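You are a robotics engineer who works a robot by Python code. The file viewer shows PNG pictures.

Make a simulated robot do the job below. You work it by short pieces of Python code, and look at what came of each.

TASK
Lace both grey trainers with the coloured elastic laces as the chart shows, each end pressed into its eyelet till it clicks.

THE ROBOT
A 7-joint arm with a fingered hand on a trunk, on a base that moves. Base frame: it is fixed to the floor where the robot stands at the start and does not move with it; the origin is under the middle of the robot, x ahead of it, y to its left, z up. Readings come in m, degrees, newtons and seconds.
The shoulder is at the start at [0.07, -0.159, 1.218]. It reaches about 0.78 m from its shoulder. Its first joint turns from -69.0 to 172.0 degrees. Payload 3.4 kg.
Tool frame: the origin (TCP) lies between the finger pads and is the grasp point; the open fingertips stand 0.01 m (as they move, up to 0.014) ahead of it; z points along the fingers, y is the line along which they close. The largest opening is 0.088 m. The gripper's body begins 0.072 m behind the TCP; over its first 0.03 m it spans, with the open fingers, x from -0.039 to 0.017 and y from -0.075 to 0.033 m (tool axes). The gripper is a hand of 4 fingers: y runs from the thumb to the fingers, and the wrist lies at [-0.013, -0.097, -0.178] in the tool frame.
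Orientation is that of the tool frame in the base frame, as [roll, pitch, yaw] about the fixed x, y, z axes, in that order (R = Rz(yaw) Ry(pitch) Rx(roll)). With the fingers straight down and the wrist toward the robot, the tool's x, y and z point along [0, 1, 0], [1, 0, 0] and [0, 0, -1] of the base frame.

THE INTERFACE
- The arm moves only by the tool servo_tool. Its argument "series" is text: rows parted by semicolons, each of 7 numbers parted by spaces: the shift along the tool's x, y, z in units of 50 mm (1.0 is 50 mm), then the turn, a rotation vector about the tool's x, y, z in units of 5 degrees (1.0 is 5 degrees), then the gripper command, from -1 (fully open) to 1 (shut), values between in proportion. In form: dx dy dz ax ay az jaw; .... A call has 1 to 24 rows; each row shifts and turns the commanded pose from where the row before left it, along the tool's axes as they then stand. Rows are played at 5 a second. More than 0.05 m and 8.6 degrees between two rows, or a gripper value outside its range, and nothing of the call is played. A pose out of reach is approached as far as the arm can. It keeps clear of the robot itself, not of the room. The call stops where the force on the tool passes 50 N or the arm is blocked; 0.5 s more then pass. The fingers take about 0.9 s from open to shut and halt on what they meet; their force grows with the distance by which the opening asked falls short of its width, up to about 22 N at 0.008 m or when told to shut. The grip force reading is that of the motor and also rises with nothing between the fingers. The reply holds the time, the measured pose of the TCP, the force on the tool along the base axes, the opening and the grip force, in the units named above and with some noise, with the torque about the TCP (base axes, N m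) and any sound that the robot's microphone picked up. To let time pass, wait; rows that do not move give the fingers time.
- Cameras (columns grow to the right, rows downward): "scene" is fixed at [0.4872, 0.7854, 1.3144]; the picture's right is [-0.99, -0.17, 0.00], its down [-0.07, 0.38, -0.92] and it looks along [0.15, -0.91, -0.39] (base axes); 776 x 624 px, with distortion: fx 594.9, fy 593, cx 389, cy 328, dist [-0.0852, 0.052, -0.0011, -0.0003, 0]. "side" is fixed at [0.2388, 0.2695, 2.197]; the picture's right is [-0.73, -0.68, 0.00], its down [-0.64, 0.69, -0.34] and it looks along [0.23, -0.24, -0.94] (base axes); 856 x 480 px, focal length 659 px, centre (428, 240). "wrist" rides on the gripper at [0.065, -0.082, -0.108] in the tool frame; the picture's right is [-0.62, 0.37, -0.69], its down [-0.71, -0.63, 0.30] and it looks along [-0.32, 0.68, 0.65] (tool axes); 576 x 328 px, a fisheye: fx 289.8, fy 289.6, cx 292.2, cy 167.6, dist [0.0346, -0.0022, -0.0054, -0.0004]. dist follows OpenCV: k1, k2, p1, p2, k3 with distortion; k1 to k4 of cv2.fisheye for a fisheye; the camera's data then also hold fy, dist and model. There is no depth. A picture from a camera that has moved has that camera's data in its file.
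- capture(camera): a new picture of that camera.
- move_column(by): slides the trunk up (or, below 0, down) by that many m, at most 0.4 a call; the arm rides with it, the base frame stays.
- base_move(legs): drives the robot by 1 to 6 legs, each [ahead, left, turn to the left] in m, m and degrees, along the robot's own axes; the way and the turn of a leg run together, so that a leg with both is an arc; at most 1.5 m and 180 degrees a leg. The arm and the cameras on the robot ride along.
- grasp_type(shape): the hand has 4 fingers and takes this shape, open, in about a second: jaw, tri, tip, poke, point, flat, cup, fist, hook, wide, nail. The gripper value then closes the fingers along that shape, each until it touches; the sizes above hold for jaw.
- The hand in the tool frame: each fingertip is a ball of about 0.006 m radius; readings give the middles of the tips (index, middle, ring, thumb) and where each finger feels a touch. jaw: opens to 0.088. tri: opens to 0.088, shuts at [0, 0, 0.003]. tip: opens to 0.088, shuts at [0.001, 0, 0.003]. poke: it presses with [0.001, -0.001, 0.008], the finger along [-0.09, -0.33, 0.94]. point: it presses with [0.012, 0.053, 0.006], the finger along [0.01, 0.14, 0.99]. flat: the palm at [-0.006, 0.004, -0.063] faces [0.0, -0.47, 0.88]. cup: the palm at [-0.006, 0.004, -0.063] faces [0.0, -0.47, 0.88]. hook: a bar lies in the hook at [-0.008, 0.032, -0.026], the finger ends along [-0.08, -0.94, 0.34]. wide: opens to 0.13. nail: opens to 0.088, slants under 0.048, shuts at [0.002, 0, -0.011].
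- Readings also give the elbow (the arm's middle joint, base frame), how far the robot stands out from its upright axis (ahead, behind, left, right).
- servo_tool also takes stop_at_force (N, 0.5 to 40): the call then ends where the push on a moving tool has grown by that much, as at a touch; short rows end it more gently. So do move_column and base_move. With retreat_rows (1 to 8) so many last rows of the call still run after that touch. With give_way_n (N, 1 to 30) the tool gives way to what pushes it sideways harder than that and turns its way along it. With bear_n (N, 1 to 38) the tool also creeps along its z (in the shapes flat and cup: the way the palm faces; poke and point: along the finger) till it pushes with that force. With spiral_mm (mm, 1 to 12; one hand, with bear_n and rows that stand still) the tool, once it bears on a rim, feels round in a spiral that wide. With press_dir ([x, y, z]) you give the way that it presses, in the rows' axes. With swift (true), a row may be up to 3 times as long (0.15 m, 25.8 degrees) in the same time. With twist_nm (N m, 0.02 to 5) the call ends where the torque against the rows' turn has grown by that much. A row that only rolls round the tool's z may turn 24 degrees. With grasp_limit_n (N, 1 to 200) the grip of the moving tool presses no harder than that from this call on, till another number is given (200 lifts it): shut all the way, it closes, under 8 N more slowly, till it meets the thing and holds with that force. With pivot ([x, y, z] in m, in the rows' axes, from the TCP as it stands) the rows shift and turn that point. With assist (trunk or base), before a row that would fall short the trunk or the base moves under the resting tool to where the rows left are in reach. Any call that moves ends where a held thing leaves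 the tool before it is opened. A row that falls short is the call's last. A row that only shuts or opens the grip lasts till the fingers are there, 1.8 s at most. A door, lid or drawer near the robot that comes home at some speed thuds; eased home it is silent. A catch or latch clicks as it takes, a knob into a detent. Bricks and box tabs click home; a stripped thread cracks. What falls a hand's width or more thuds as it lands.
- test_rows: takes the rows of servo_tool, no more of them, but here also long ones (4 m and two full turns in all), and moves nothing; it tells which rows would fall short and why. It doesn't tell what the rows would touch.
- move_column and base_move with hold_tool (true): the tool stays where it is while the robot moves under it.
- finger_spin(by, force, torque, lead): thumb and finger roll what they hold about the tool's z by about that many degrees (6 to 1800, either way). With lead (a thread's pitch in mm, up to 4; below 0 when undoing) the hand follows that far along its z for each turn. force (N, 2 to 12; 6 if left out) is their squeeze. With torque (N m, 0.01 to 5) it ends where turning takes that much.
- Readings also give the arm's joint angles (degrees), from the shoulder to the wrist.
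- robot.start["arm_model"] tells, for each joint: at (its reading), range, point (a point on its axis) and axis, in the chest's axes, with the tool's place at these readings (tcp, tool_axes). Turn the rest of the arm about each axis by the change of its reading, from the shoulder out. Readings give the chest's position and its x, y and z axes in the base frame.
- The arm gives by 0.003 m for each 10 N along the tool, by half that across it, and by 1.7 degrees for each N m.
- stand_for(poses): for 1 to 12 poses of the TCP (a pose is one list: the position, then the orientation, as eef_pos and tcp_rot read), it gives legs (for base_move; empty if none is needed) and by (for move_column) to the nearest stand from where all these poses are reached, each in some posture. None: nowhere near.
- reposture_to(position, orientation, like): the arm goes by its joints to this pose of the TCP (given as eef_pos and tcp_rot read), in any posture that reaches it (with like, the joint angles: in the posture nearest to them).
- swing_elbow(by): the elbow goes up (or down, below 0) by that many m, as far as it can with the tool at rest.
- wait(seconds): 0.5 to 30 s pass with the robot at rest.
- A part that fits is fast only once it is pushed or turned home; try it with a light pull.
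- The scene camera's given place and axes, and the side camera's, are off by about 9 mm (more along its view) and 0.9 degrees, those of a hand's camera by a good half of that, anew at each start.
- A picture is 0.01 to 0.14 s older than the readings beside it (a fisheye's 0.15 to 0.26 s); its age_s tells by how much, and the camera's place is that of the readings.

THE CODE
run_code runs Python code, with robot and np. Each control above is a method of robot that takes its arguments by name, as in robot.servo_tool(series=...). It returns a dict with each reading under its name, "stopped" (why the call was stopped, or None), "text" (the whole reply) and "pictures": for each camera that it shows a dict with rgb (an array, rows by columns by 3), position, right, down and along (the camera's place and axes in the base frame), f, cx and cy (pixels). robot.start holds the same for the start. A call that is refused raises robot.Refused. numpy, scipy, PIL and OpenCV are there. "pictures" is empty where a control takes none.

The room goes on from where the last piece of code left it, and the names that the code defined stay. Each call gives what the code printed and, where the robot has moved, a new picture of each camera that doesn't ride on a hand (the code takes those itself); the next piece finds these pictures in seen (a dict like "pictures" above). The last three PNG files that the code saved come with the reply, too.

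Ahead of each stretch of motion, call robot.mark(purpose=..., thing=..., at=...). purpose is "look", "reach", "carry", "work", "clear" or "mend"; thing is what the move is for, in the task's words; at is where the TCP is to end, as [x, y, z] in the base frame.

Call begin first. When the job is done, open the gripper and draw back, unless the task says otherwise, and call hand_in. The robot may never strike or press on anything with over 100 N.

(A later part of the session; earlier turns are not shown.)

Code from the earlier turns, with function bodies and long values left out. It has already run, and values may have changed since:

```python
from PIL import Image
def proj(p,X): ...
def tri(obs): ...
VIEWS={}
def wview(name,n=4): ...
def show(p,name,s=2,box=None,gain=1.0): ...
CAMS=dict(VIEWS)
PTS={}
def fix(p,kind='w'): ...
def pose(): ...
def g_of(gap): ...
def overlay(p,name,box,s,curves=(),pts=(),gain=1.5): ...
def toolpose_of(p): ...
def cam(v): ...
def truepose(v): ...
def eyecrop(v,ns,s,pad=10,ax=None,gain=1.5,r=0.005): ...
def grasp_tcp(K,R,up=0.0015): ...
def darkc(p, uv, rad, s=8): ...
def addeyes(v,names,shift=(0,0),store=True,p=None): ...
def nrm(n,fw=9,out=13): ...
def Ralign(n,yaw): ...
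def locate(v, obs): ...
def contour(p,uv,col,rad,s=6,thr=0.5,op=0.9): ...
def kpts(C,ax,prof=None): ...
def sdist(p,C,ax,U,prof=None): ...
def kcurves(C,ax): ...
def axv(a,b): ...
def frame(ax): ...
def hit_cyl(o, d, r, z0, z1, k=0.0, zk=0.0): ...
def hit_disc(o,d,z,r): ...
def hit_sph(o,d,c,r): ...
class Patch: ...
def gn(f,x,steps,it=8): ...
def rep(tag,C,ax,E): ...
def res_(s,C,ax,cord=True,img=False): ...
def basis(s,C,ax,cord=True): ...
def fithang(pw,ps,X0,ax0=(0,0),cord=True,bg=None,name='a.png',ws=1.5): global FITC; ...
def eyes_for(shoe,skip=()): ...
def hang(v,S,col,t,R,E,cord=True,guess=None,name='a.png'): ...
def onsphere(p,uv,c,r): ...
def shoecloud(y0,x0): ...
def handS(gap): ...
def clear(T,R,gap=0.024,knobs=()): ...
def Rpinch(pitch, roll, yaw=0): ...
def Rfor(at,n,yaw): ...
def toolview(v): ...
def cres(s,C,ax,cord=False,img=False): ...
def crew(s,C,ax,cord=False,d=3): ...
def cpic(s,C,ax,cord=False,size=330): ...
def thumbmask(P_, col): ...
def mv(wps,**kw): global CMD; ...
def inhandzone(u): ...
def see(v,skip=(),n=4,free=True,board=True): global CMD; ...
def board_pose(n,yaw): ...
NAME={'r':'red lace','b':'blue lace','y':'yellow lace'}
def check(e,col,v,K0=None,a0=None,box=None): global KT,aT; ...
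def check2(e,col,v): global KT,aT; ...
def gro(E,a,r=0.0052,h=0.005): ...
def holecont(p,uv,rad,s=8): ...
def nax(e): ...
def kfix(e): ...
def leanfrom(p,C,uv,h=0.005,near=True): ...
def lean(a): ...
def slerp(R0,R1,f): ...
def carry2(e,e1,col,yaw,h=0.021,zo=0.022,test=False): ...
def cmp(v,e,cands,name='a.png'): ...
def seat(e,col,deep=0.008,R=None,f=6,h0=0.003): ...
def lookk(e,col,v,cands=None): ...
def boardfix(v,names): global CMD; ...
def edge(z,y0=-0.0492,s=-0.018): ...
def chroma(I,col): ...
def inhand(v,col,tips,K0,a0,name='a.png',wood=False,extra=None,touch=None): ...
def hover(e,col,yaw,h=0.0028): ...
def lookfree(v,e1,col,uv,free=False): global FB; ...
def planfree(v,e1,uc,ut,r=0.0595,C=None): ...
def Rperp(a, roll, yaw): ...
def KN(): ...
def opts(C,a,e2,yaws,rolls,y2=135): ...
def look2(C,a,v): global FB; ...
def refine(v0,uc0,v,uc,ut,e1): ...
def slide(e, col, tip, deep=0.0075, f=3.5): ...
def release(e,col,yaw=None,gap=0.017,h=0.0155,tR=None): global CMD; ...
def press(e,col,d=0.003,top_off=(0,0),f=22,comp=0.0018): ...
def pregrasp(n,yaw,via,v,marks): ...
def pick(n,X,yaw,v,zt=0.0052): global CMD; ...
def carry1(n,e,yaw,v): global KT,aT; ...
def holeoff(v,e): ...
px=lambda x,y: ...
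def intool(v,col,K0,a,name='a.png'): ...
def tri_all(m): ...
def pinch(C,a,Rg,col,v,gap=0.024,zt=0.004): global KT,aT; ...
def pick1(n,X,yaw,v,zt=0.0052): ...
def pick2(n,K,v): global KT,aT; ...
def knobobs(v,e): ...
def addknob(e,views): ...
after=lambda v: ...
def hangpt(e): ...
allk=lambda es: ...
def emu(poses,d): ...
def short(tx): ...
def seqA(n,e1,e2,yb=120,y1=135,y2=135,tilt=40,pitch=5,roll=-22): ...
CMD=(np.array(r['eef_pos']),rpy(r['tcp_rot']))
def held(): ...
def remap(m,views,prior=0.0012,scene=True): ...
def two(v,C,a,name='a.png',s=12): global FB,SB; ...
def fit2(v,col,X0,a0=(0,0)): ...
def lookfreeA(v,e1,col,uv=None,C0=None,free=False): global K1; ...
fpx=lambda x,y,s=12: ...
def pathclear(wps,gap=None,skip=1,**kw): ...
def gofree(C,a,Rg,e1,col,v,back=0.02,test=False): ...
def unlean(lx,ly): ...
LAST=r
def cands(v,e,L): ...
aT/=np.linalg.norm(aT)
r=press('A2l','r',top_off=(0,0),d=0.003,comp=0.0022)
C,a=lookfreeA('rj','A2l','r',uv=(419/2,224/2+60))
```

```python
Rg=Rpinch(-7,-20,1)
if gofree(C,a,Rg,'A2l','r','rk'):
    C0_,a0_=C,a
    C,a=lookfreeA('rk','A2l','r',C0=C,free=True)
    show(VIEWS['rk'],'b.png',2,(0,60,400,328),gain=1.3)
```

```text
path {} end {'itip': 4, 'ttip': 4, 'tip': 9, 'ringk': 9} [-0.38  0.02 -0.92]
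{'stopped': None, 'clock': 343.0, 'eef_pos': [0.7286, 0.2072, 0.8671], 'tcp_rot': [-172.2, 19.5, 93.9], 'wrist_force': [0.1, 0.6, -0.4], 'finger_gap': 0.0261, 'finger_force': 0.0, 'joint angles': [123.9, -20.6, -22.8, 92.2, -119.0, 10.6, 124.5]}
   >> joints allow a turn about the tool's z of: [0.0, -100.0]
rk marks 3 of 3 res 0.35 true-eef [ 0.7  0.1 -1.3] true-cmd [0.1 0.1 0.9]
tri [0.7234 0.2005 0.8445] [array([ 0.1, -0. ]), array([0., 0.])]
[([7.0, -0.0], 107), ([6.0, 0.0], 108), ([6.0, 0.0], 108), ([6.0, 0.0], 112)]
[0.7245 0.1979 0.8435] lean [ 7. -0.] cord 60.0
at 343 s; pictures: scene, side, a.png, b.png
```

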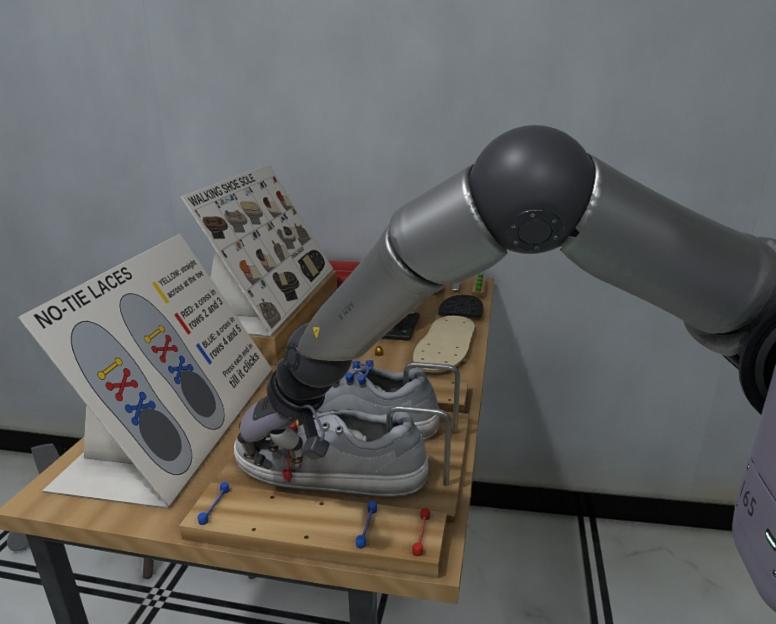

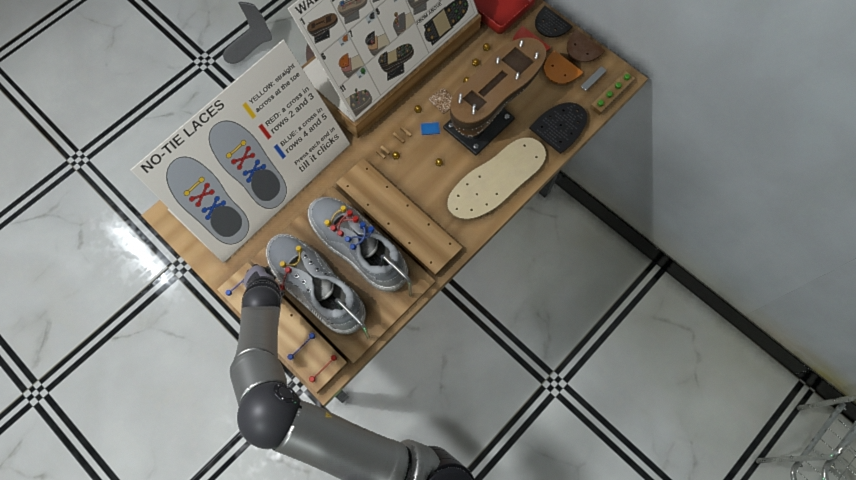

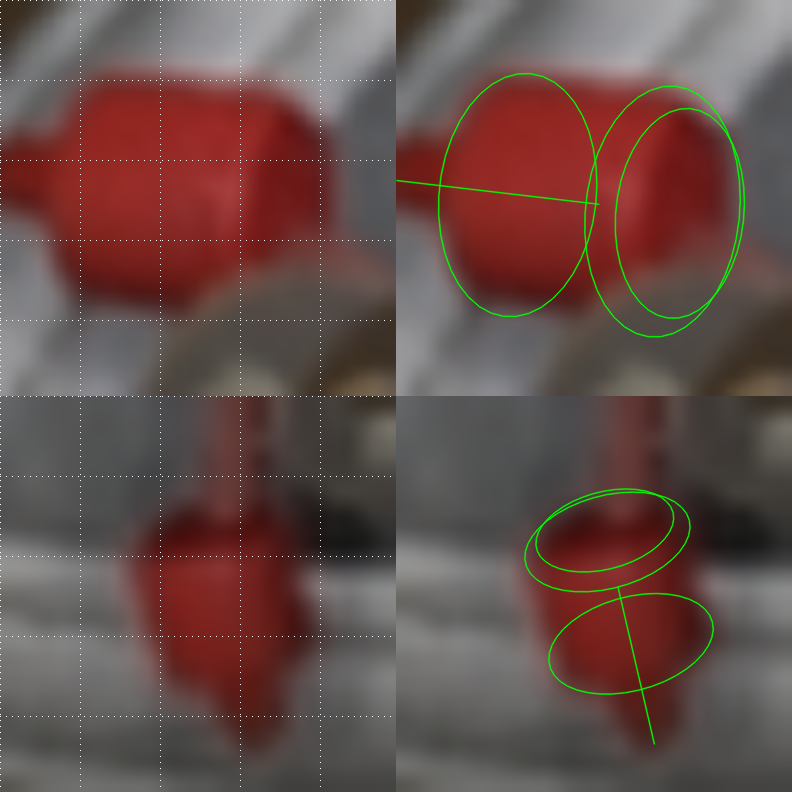

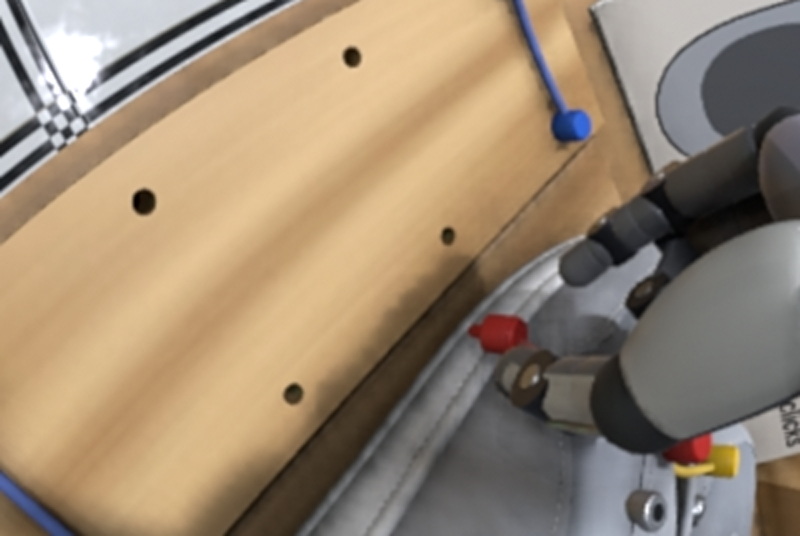

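```python
C=np.array([0.7248,0.1977,0.8431]);a=unlean(7,-1)
Tg=C-Rg@[0.0003,-0.001,0.004]
rt=mv([(Tg,Rg,0.5)],v=0.007,test=True)['text'];print(short(rt))
if rt.startswith('every'): r=pinch(C,a,Rg,'r','rl',gap=0.023);print(r.get('touch'),held())
```

```text
ok
{'itip': 4, 'ttip': 4, 'tip': 10, 'ringk': 9} [-0.36 -0.   -0.93]
{'stopped': None, 'clock': 344.3, 'eef_pos': [0.7256, 0.1986, 0.846], 'tcp_rot': [-172.2, 19.5, 93.9], 'wrist_force': [-0.6, 0.0, -0.1], 'finger_gap': 0.0226, 'finger_force': 0.2, 'joint angles': [122.3, -16.1, -19.7, 91.9, -118.4, 6.0, 120.3]}
   >> joints allow a turn about the tool's z of: [0.0, -100.0]
knob in tool [ 0.6 -1.6  4. ]
{'stopped': None, 'clock': 345.5, 'eef_pos': [0.7257, 0.1987, 0.8462], 'tcp_rot': [-172.2, 19.5, 93.9], 'wrist_force': [0.1, 0.3, 0.1], 'finger_gap': 0.0095, 'finger_force': 6.0, 'joint angles': [122.3, -16.1, -19.7, 91.9, -118.4, 6.0, 120.3]}
   >> mean force: [-0.19, 0.1, -0.03] | touch: [[-0.0012, 0.0075, 0.0031], -, -, [-0.0009, -0.004, 0.003]] | joints allow a turn about the tool's z of: [0.0, -100.0]
[[-0.0004, 0.0112, 0.0025], [-0.0071, -0.0039, -0.0421], [-0.0211, -0.0061, -0.0489], [0.0003, -0.0087, 0.002]] dx 0
[[-0.0012, 0.0075, 0.0031], None, None, [-0.0009, -0.004, 0.003]] True
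at 345 s; pictures: scene, side, b.png, a.png
```

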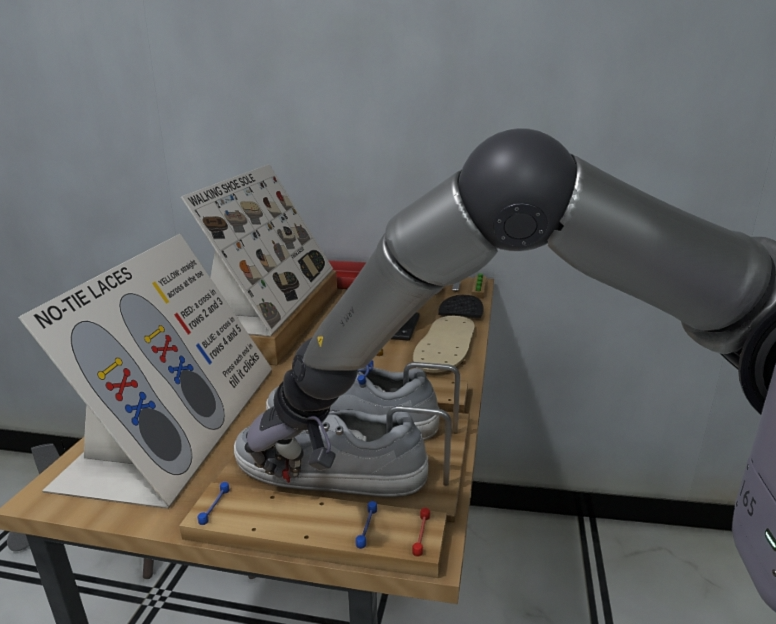

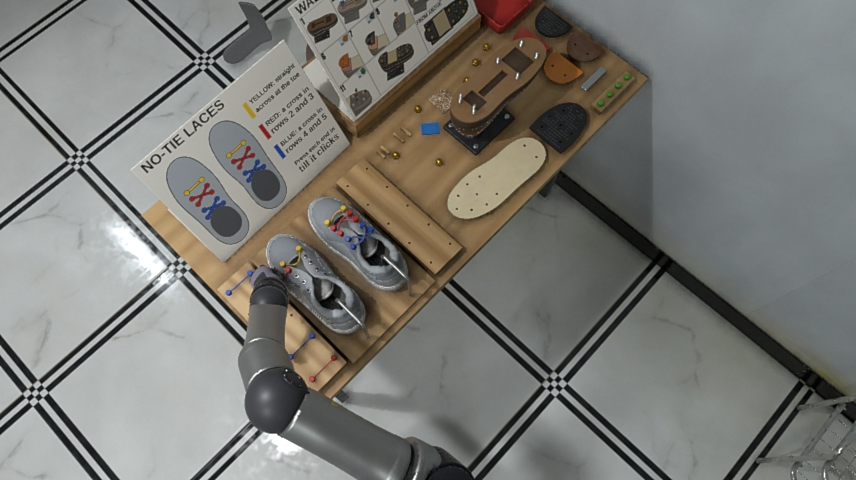

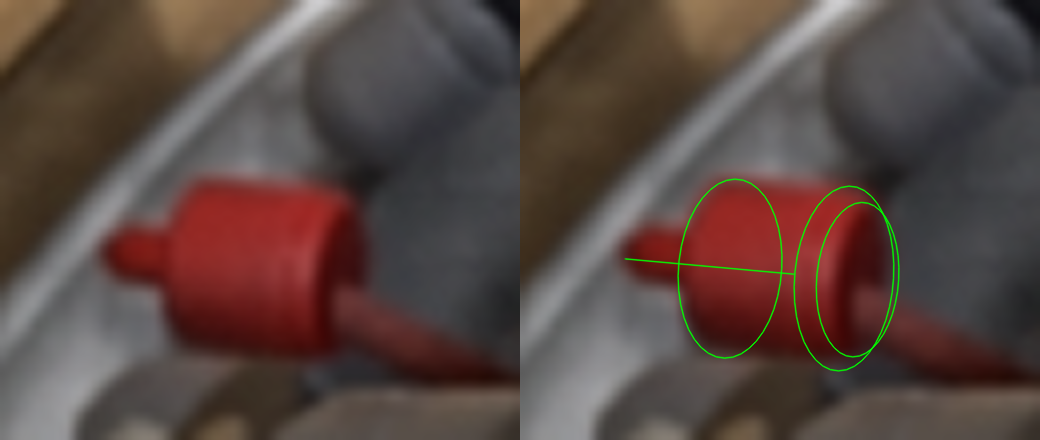

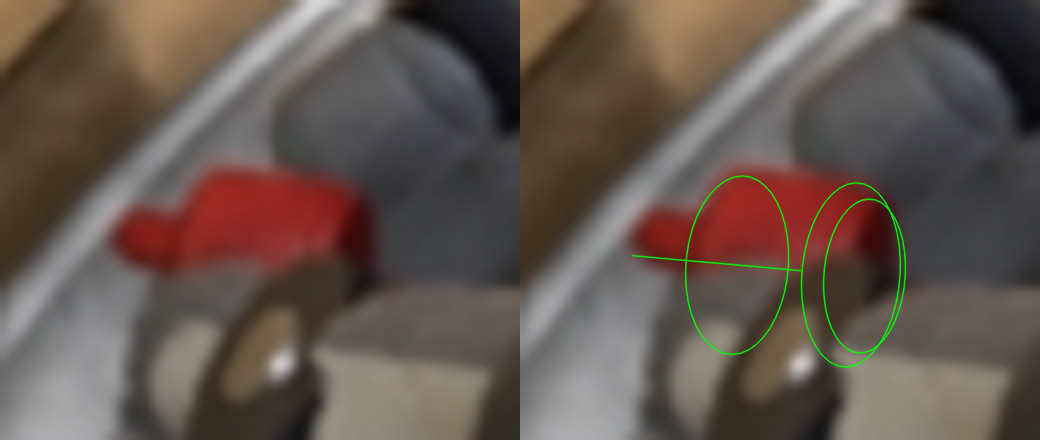

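```python
KT,aT=inhand('rl','r',LAST['fingertips'],np.array([-0.001,0.0012,0.005]),aT,name=None)
pt=toolview('rl');Image.fromarray(np.hstack([overlay(pt,None,(240,185,305,240),8,cs,gain=1.8) for cs in ([],kcurves(KT,aT))])).save('a.png')
for yw in (120,130,140): carry2('A3r','A2l','r',yw,h=0.0195,zo=0.024,test=True)
```

```text
in hand: centre [-0.7  1.4  6.4] axis [-0.48 -0.01 -0.88] tip [ 6.   1.6 18.8] cost 31.3 mid [-1.6  1.7  3. ]
cord [50, 37, 31, 54, 56] clear [('itip', 11), ('itip', 28), ('itip', 19), ('ttip', 14), ('ttip', 11)]
every row is in reach
cord [50, 37, 31, 54, 56] clear [('itip', 11), ('ttip', 27), ('ttip', 18), ('ttip', 15), ('ttip', 12)]
every row is in reach
cord [50, 37, 31, 54, 56] clear [('itip', 11), ('ttip', 27), ('ttip', 18), ('ttip', 15), ('ttip', 13)]
every row is in reach
at 345 s; pictures: scene, side, a.png
```

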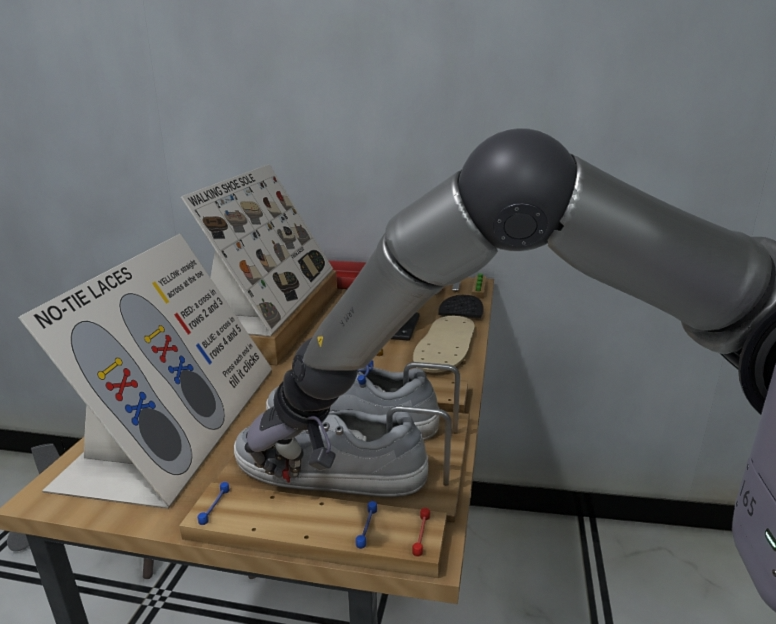

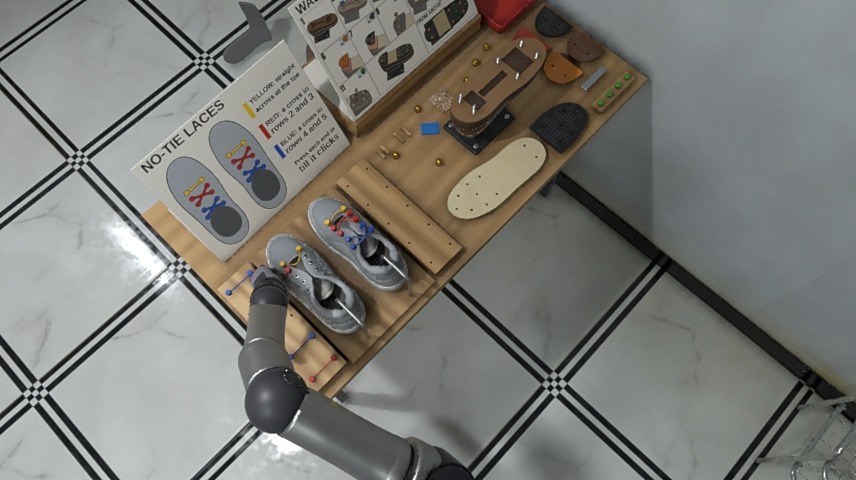

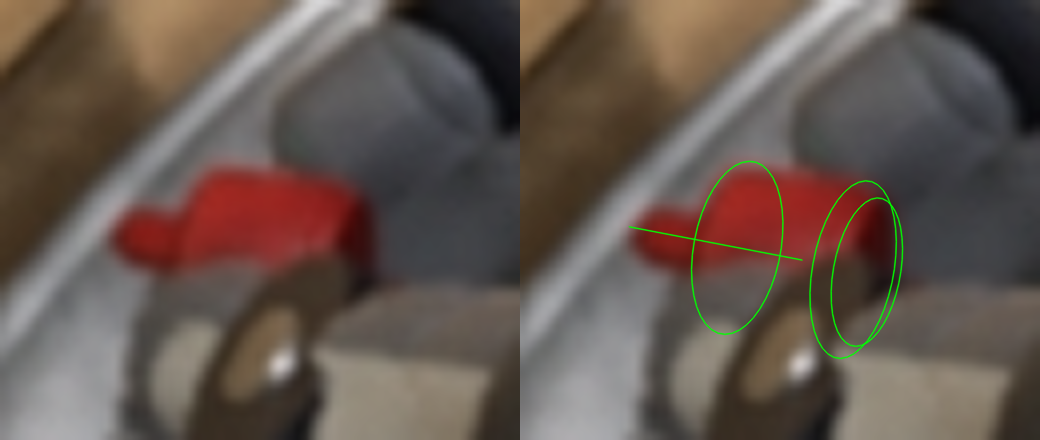

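```python
T,R=CMD;Tn=T+R@np.array([-0.0012,0.0012,0.0024]);print({k:x for k,x in clear(Tn,R,0.018,KN()).items() if x<10})
robot.mark(purpose='mend',thing=NAME['r'],at=Tn.tolist())
mv([(T,R,g_of(0.018))],nmin=1)
mv([(Tn,R,g_of(0.018))],nmin=1,v=0.004)
r=mv([(Tn,R,1.0)],nmin=1,grasp_limit_n=6);print(r['fingertips'],held())
wview('rm',4);KT,aT=inhand('rm','r',LAST['fingertips'],np.array([0.0003,0,0.004]),np.array([-0.4,0,-0.92]),name=None)
pt=toolview('rm');Image.fromarray(np.hstack([overlay(pt,None,(240,185,305,240),8,cs,gain=1.8) for cs in ([],kcurves(KT,aT))])).save('a.png')
```

```text
{'itip': 2, 'ttip': 2, 'tip': 7, 'ringk': 8}
{'stopped': None, 'clock': 346.8, 'eef_pos': [0.7256, 0.1986, 0.8461], 'tcp_rot': [-172.2, 19.5, 93.9], 'wrist_force': [0.4, -0.4, -0.5], 'finger_gap': 0.0176, 'finger_force': 0.1, 'joint angles': [122.3, -16.1, -19.7, 91.9, -118.4, 6.0, 120.3]}
   >> mean force: [-0.03, 0.33, 0.23] | joints allow a turn about the tool's z of: [0.0, -100.0]
{'stopped': None, 'clock': 347.3, 'eef_pos': [0.7265, 0.1976, 0.8462], 'tcp_rot': [-172.1, 19.5, 93.9], 'wrist_force': [0.2, 1.2, -0.2], 'finger_gap': 0.0175, 'finger_force': 0.2, 'joint angles': [121.9, -15.9, -19.8, 91.5, -118.4, 6.0, 120.2]}
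   >> touch: [-, -, -, [-0.0042, -0.0161, 0.0093]] | joints allow a turn about the tool's z of: [0.0, -100.0]
{'stopped': None, 'clock': 348.5, 'eef_pos': [0.7265, 0.1972, 0.8462], 'tcp_rot': [-172.2, 19.5, 93.8], 'wrist_force': [-1.2, 2.9, 0.4], 'finger_gap': 0.0058, 'finger_force': 3.6, 'joint angles': [121.9, -15.8, -19.7, 91.5, -118.3, 6.0, 120.1]}
   >> mean force: [-0.32, 1.44, 0.61] | touch: [[0.0013, 0.0047, 0.0039], -, -, [-0.0005, -0.0091, 0.0056]] | joints allow a turn about the tool's z of: [0.0, -100.0]
[[0.0015, 0.0094, 0.0038], [-0.0062, -0.0027, -0.0445], [-0.0208, -0.0056, -0.0496], [0.0005, -0.011, 0.0028]] True
in hand: centre [ 0.7 -1.8  2.9] axis [-0.4  -0.11 -0.91] tip [ 6.3 -0.2 15.6] cost 45.3 mid [ 0.  -2.2  4.8]
at 349 s; pictures: scene, side, a.png
```

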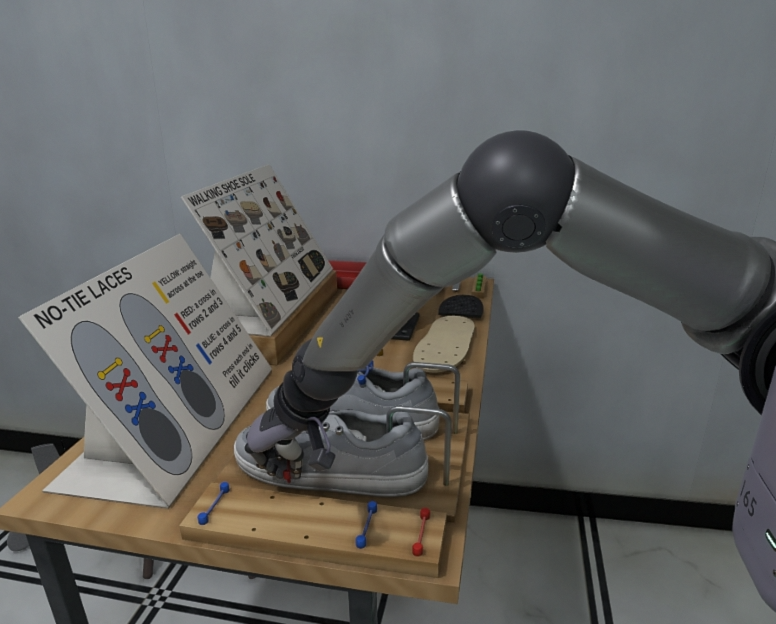

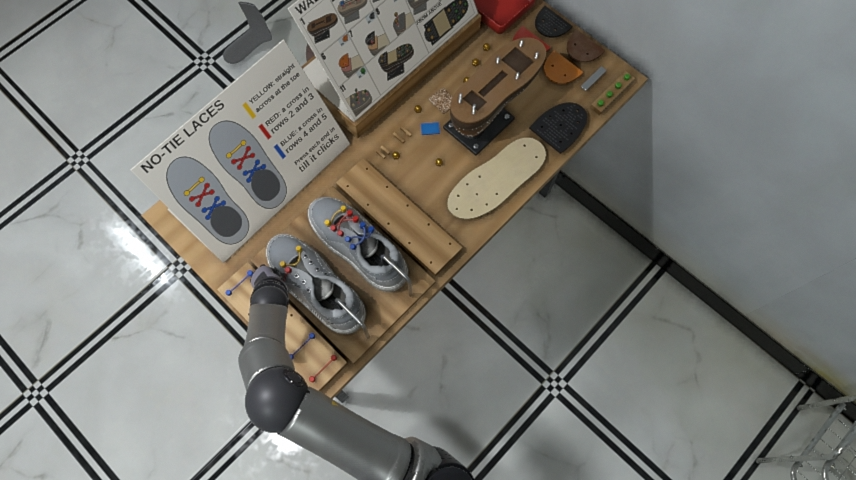

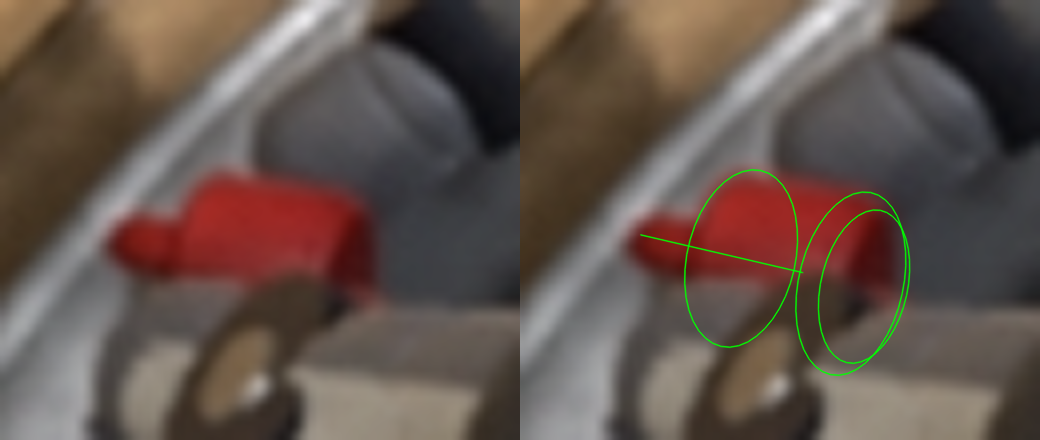

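```python
KT=np.array([0.0002,-0.0006,0.0043]);aT=np.array([-0.42,-0.02,-0.91]);aT/=np.linalg.norm(aT)
r=carry2('A3r','A2l','r',130,h=0.0195,zo=0.024)
t,R=check('A3r','r','rn');holeoff('rn','A3r');print(LAST.get('touch'),held())
```

```text
cord [49, 36, 31, 54, 56] clear [('ttip', 8), ('ttip', 25), ('itip', 18), ('ttip', 14), ('ttip', 11)]
every row is in reach
{'stopped': None, 'clock': 351.9, 'eef_pos': [0.7029, 0.1153, 0.9172], 'tcp_rot': [174.8, 9.6, 127.3], 'wrist_force': [0.2, 1.3, -0.1], 'finger_gap': 0.0053, 'finger_force': 2.6, 'joint angles': [141.5, 36.9, -6.5, 92.7, -141.7, 22.2, 70.7]}
   >> touch: [[-0.0007, 0.0052, 0.0039], -, -, [-0.0003, -0.0059, 0.0046]] | joints allow a turn about the tool's z of: [200.0, -200.0]
[[0.0003, 0.0093, 0.0036], [-0.0068, -0.003, -0.0447], [-0.0209, -0.0049, -0.0512], [0.0008, -0.0111, 0.0031]]
rn marks 8 of 8 res 0.48 true-eef [0.3 1.9 0.9] true-cmd [-0.6  1.6  2.1]
in hand: centre [-0.5 -0.6  5.3] axis [-0.31 -0.11 -0.94] tip [ 3.9  0.9 18.5] cost 78.8 mid [-1.1 -0.4  4.2]
centre rel eyelet [ 1.4 -4.3 20. ] tip [ 2.3 -0.9  6.4] lean [ -4. -14.]
hole px [0.1 0. ] contrast 47 off mm [ 0.1 -0.   0.1]
[[-0.0007, 0.0052, 0.0039], None, None, [-0.0003, -0.0059, 0.0046]] True
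at 352 s; pictures: scene, side, a.png, b.png
```

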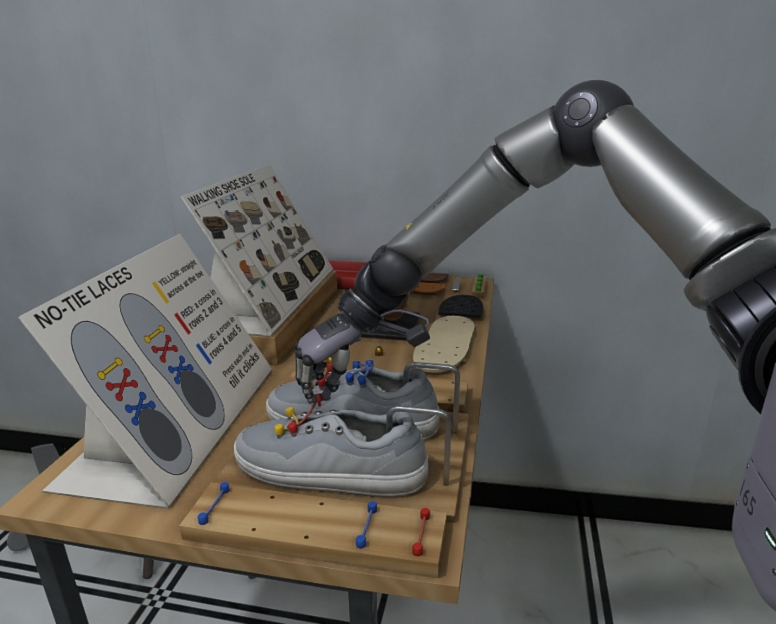

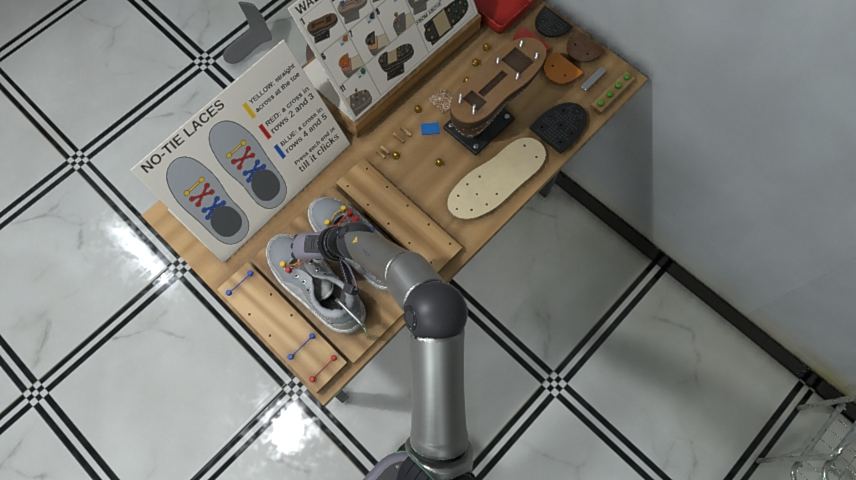

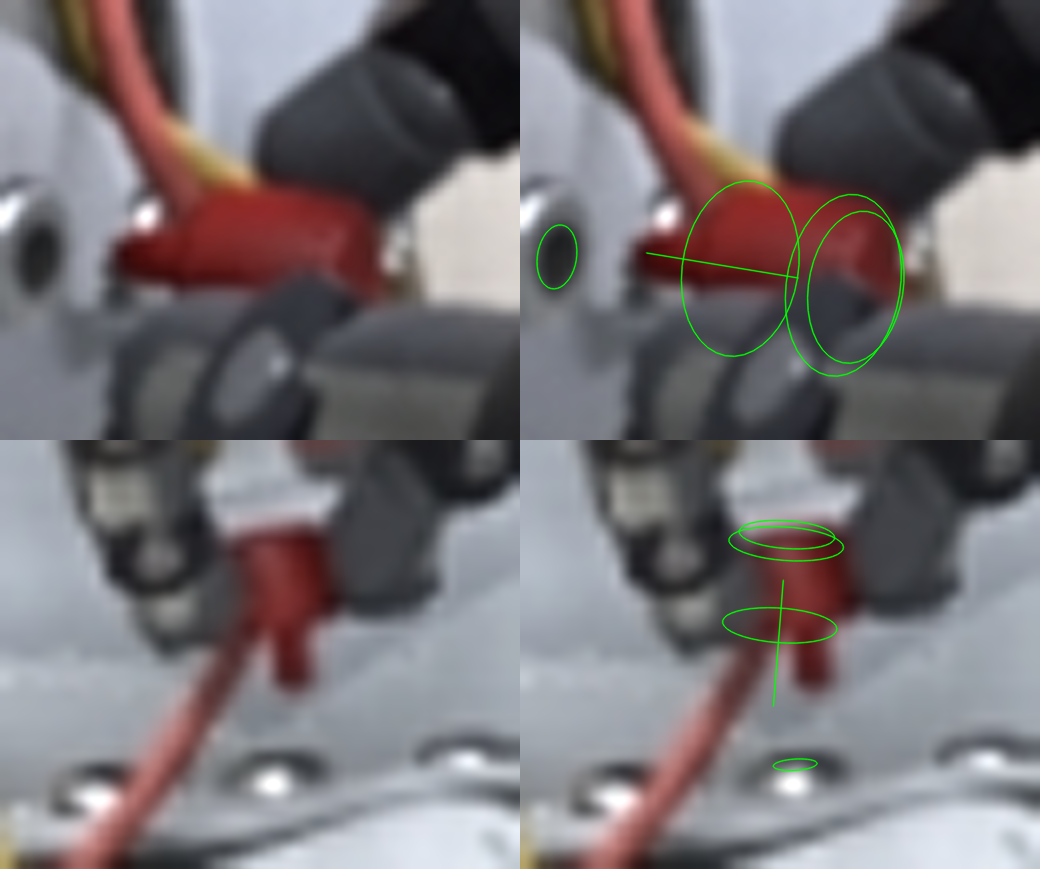

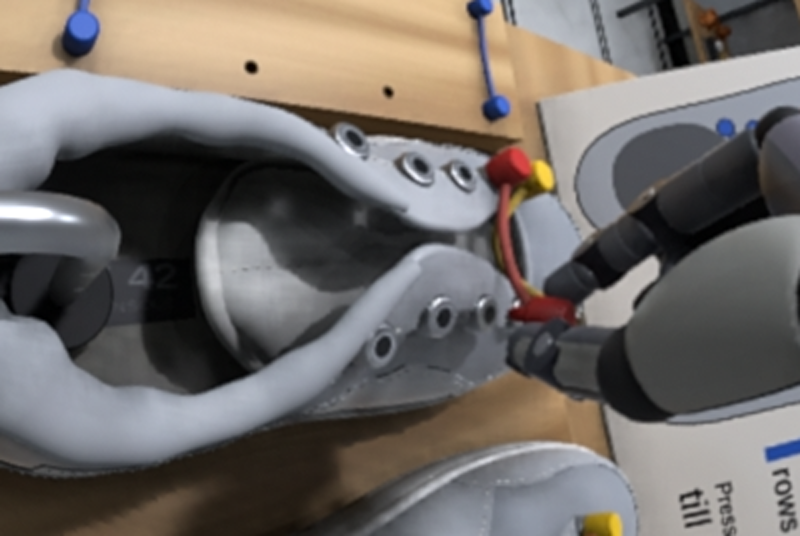

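```python
def tipfrom(v,e,dw,ds):
    E=PTS[e];p=cam(v);q=fix(CAMS['s_'+v],'sc');X,res=tri([(p,proj(p,E)[0]+np.array(dw)/8),(q,proj(q,E)[0]+np.array(ds)/13)]);print('tip',((X-E)*1000).round(1),np.round(res,1).tolist());return X
X=tipfrom('rn','A3r',(112-37,0),(293-275,695-764))
t,R=truepose('rn');print('in tool',(R.T@(X-t)*1000).round(1))
cands('rn','A3r',[((-0.2,-0.7,4.8),(-0.42,0.0)),((0.0,-1.0,4.4),(-0.45,0.04)),((0.0,-1.0,4.4),(-0.40,0.08))])
```

```text
tip [-2.  -0.8  8.5] [[-0.6, -0.0], [-0.1, -0.2]]
in tool [ 6.2 -2.2 15.7]
[-0.2 -0.7  4.8] [-0.39  0.   -0.92] tip [ 0.  -0.8  6.8] lean [  4. -13.]
[ 0.  -1.   4.4] [-0.41  0.04 -0.91] tip [-1.  -0.8  7.2] lean [  7. -13.]
[ 0.  -1.   4.4] [-0.37  0.07 -0.93] tip [-1.  -1.6  7.1] lean [  7. -10.]
at 352 s; pictures: a.png
```

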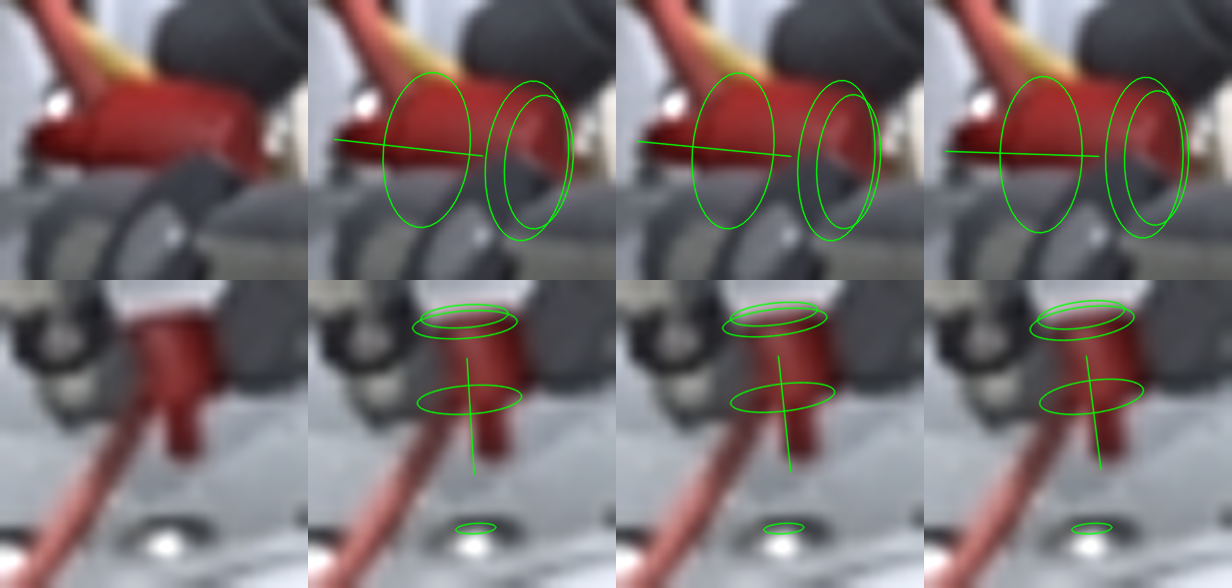

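```python
E=PTS['A3r'];tipT=R.T@(E+np.array([-1.7,-0.8,7.6])/1000-t);aT=np.array([-0.41,0.04,-0.91]);aT/=np.linalg.norm(aT);KT=tipT+aT*0.014;print(KT*1000)
K_,a_=KT.copy(),aT.copy()
hover('A3r','r',None,h=0.003)
t,R=check('A3r','r','ro');holeoff('ro','A3r');print(LAST.get('touch'),held())
print('tip by old pose',((t+R@tipT-E)*1000).round(1))
```

```text
[ 0.3651 -1.46    3.9033]
{'stopped': None, 'clock': 352.7, 'eef_pos': [0.7062, 0.1144, 0.9121], 'tcp_rot': [174.8, 9.6, 127.3], 'wrist_force': [0.5, 0.6, 0.0], 'finger_gap': 0.0053, 'finger_force': 3.2, 'joint angles': [140.4, 37.1, -5.8, 92.0, -141.4, 22.0, 70.3]}
   >> touch: [[0.0001, 0.0044, 0.0042], -, -, [0.0004, -0.006, 0.0046]] | joints allow a turn about the tool's z of: [200.0, -200.0]
ro marks 7 of 7 res 0.39 true-eef [-1.4  1.   1.2] true-cmd [-0.3 -1.8 -0. ]
in hand: centre [-0.6 -0.5  5.4] axis [-0.34 -0.11 -0.93] tip [ 4.2  1.  18.5] cost 92.4 mid [ 0.1 -0.8  4.4]
centre rel eyelet [ 3.1 -6.1 15.1] tip [ 3.8 -2.4  1.6] lean [ -3. -15.]
hole px [ 0.4 -0.1] contrast 45 off mm [0.1 0.  0.1]
[[0.0001, 0.0044, 0.0042], None, None, [0.0004, -0.006, 0.0046]] True
tip by old pose [-0.1 -2.6  2.8]
at 353 s; pictures: scene, side, a.png, b.png
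```

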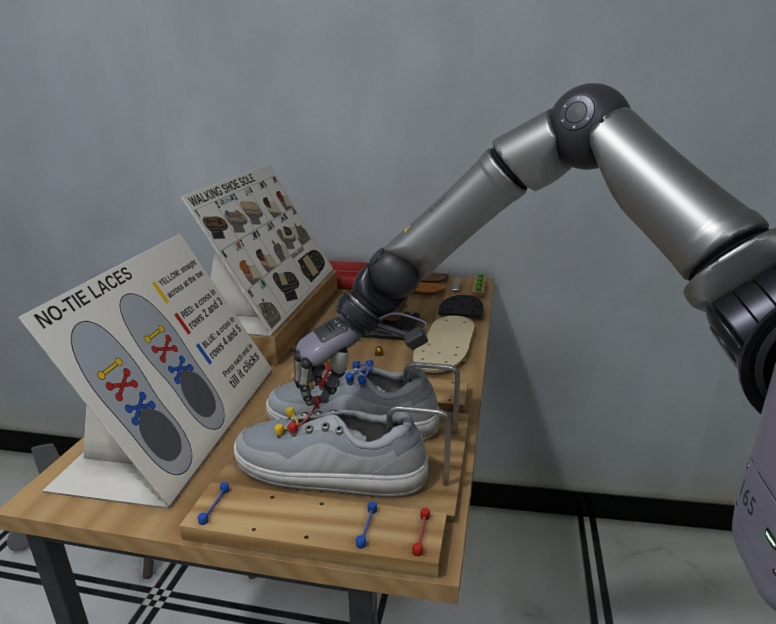

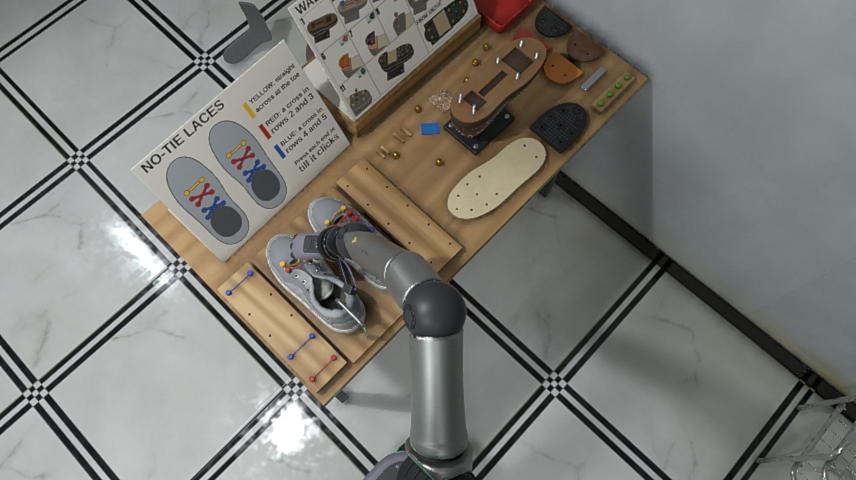

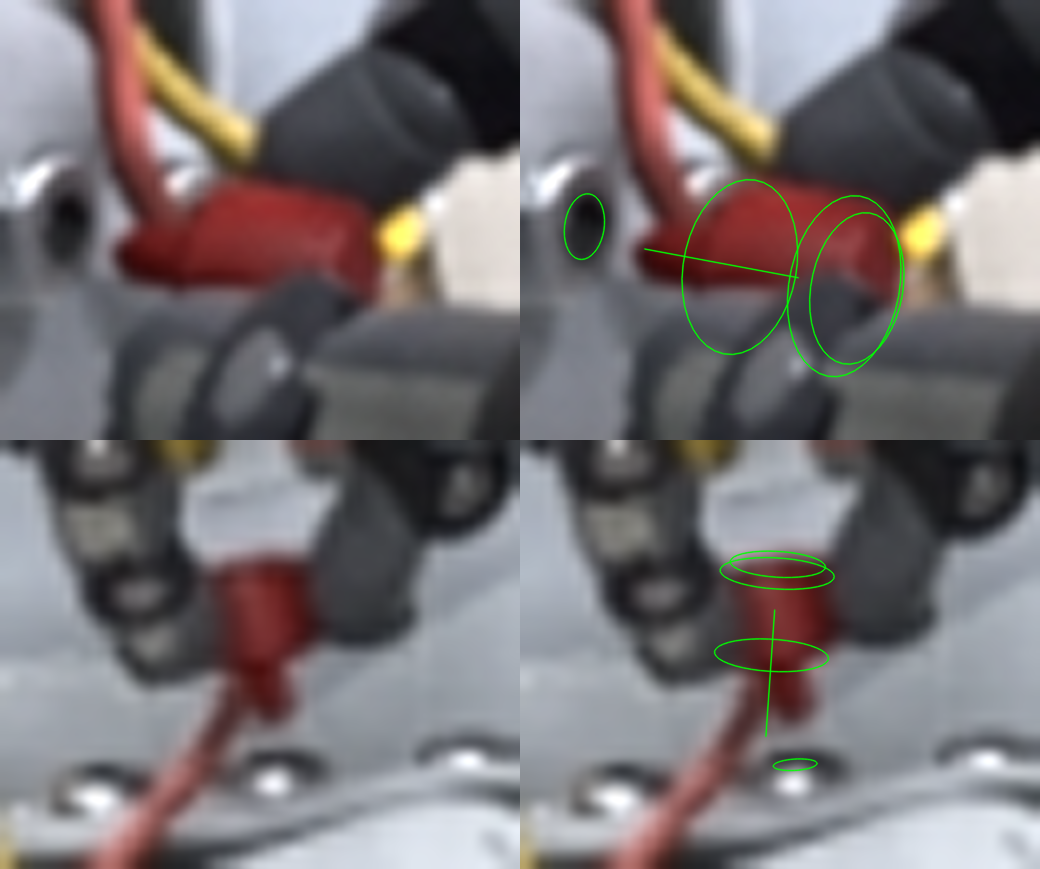

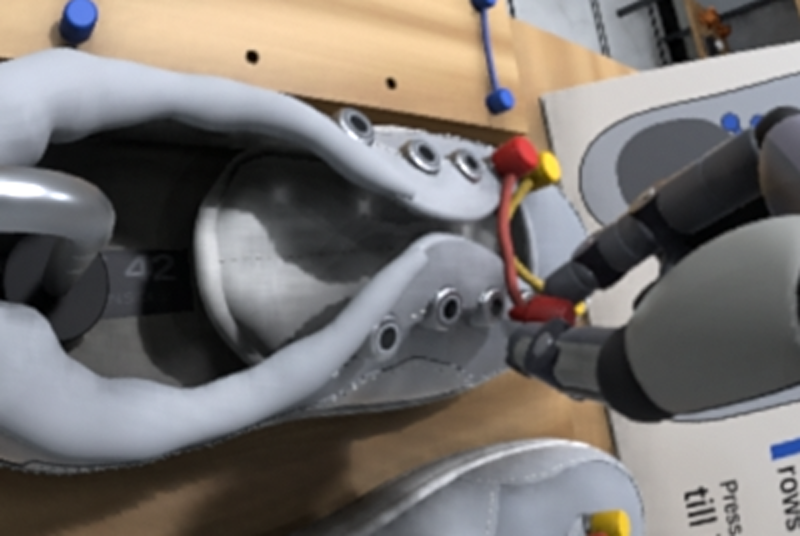

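```python
X=tipfrom('ro','A3r',(115-64,257-226),(271-275,725-764))
KT,aT=K_,a_
tip=(X-E)*1000-nax('A3r')*0.5;print(tip)
r=slide('A3r','r',tip,deep=0.0065,f=2.5)
t,R=check2('A3r','r','rp');print(LAST.get('touch'),held(),'tip by old pose',((t+R@tipT-E)*1000).round(1))
```

```text
tip [ 1.1 -2.8  3.1] [[-0.1, -0.0], [-0.0, -0.0]]
[ 1.045  -2.6254  2.5985]
{'stopped': "stopped in row 5: the force on the tool changed by as much as was asked; the commanded pose now lies on the row's line, as far along as the tool got", 'clock': 354.2, 'eef_pos': [0.7039, 0.1184, 0.9065], 'tcp_rot': [174.8, 9.6, 127.3], 'wrist_force': [0.7, 0.6, 0.8], 'finger_gap': 0.0052, 'finger_force': 3.9, 'joint angles': [139.8, 37.5, -5.2, 92.4, -140.8, 21.1, 69.4]}
   >> touch: [[-0.0002, 0.0048, 0.0035], -, -, [-0.0007, -0.0064, 0.0043]] | joints allow a turn about the tool's z of: [200.0, -200.0] | stopped in row 5: the force on the tool changed by as much as was asked; the commanded pose now lies on the row's line, as far along as the tool got
tip by reading [-1.3  1.4 -3. ] [[0.0003, 0.0093, 0.0036], [-0.007, -0.0027, -0.046], [-0.0209, -0.0047, -0.0522], [0.0008, -0.0111, 0.0031]]
rp marks 7 of 7 res 0.31 true-eef [ 0.4 -0.2 -0. ] true-cmd [ 0.4 -0.2 -0. ]
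in hand: centre [-1.1 -0.7  4.5] axis [-0.37 -0.14 -0.92] tip [ 4.1  1.3 17.3] cost 87.4 mid [-1.  -0.8  3.9]
centre rel eyelet [ 2.6 -3.7  9.3] along 10.1 tip [ 3.3  0.6 -4. ] lean [ -3. -18.]
[[-0.0002, 0.0048, 0.0035], None, None, [-0.0007, -0.0064, 0.0043]] True tip by old pose [-0.6  0.2 -4. ]
at 354 s; pictures: scene, side, a.png, b.png
```

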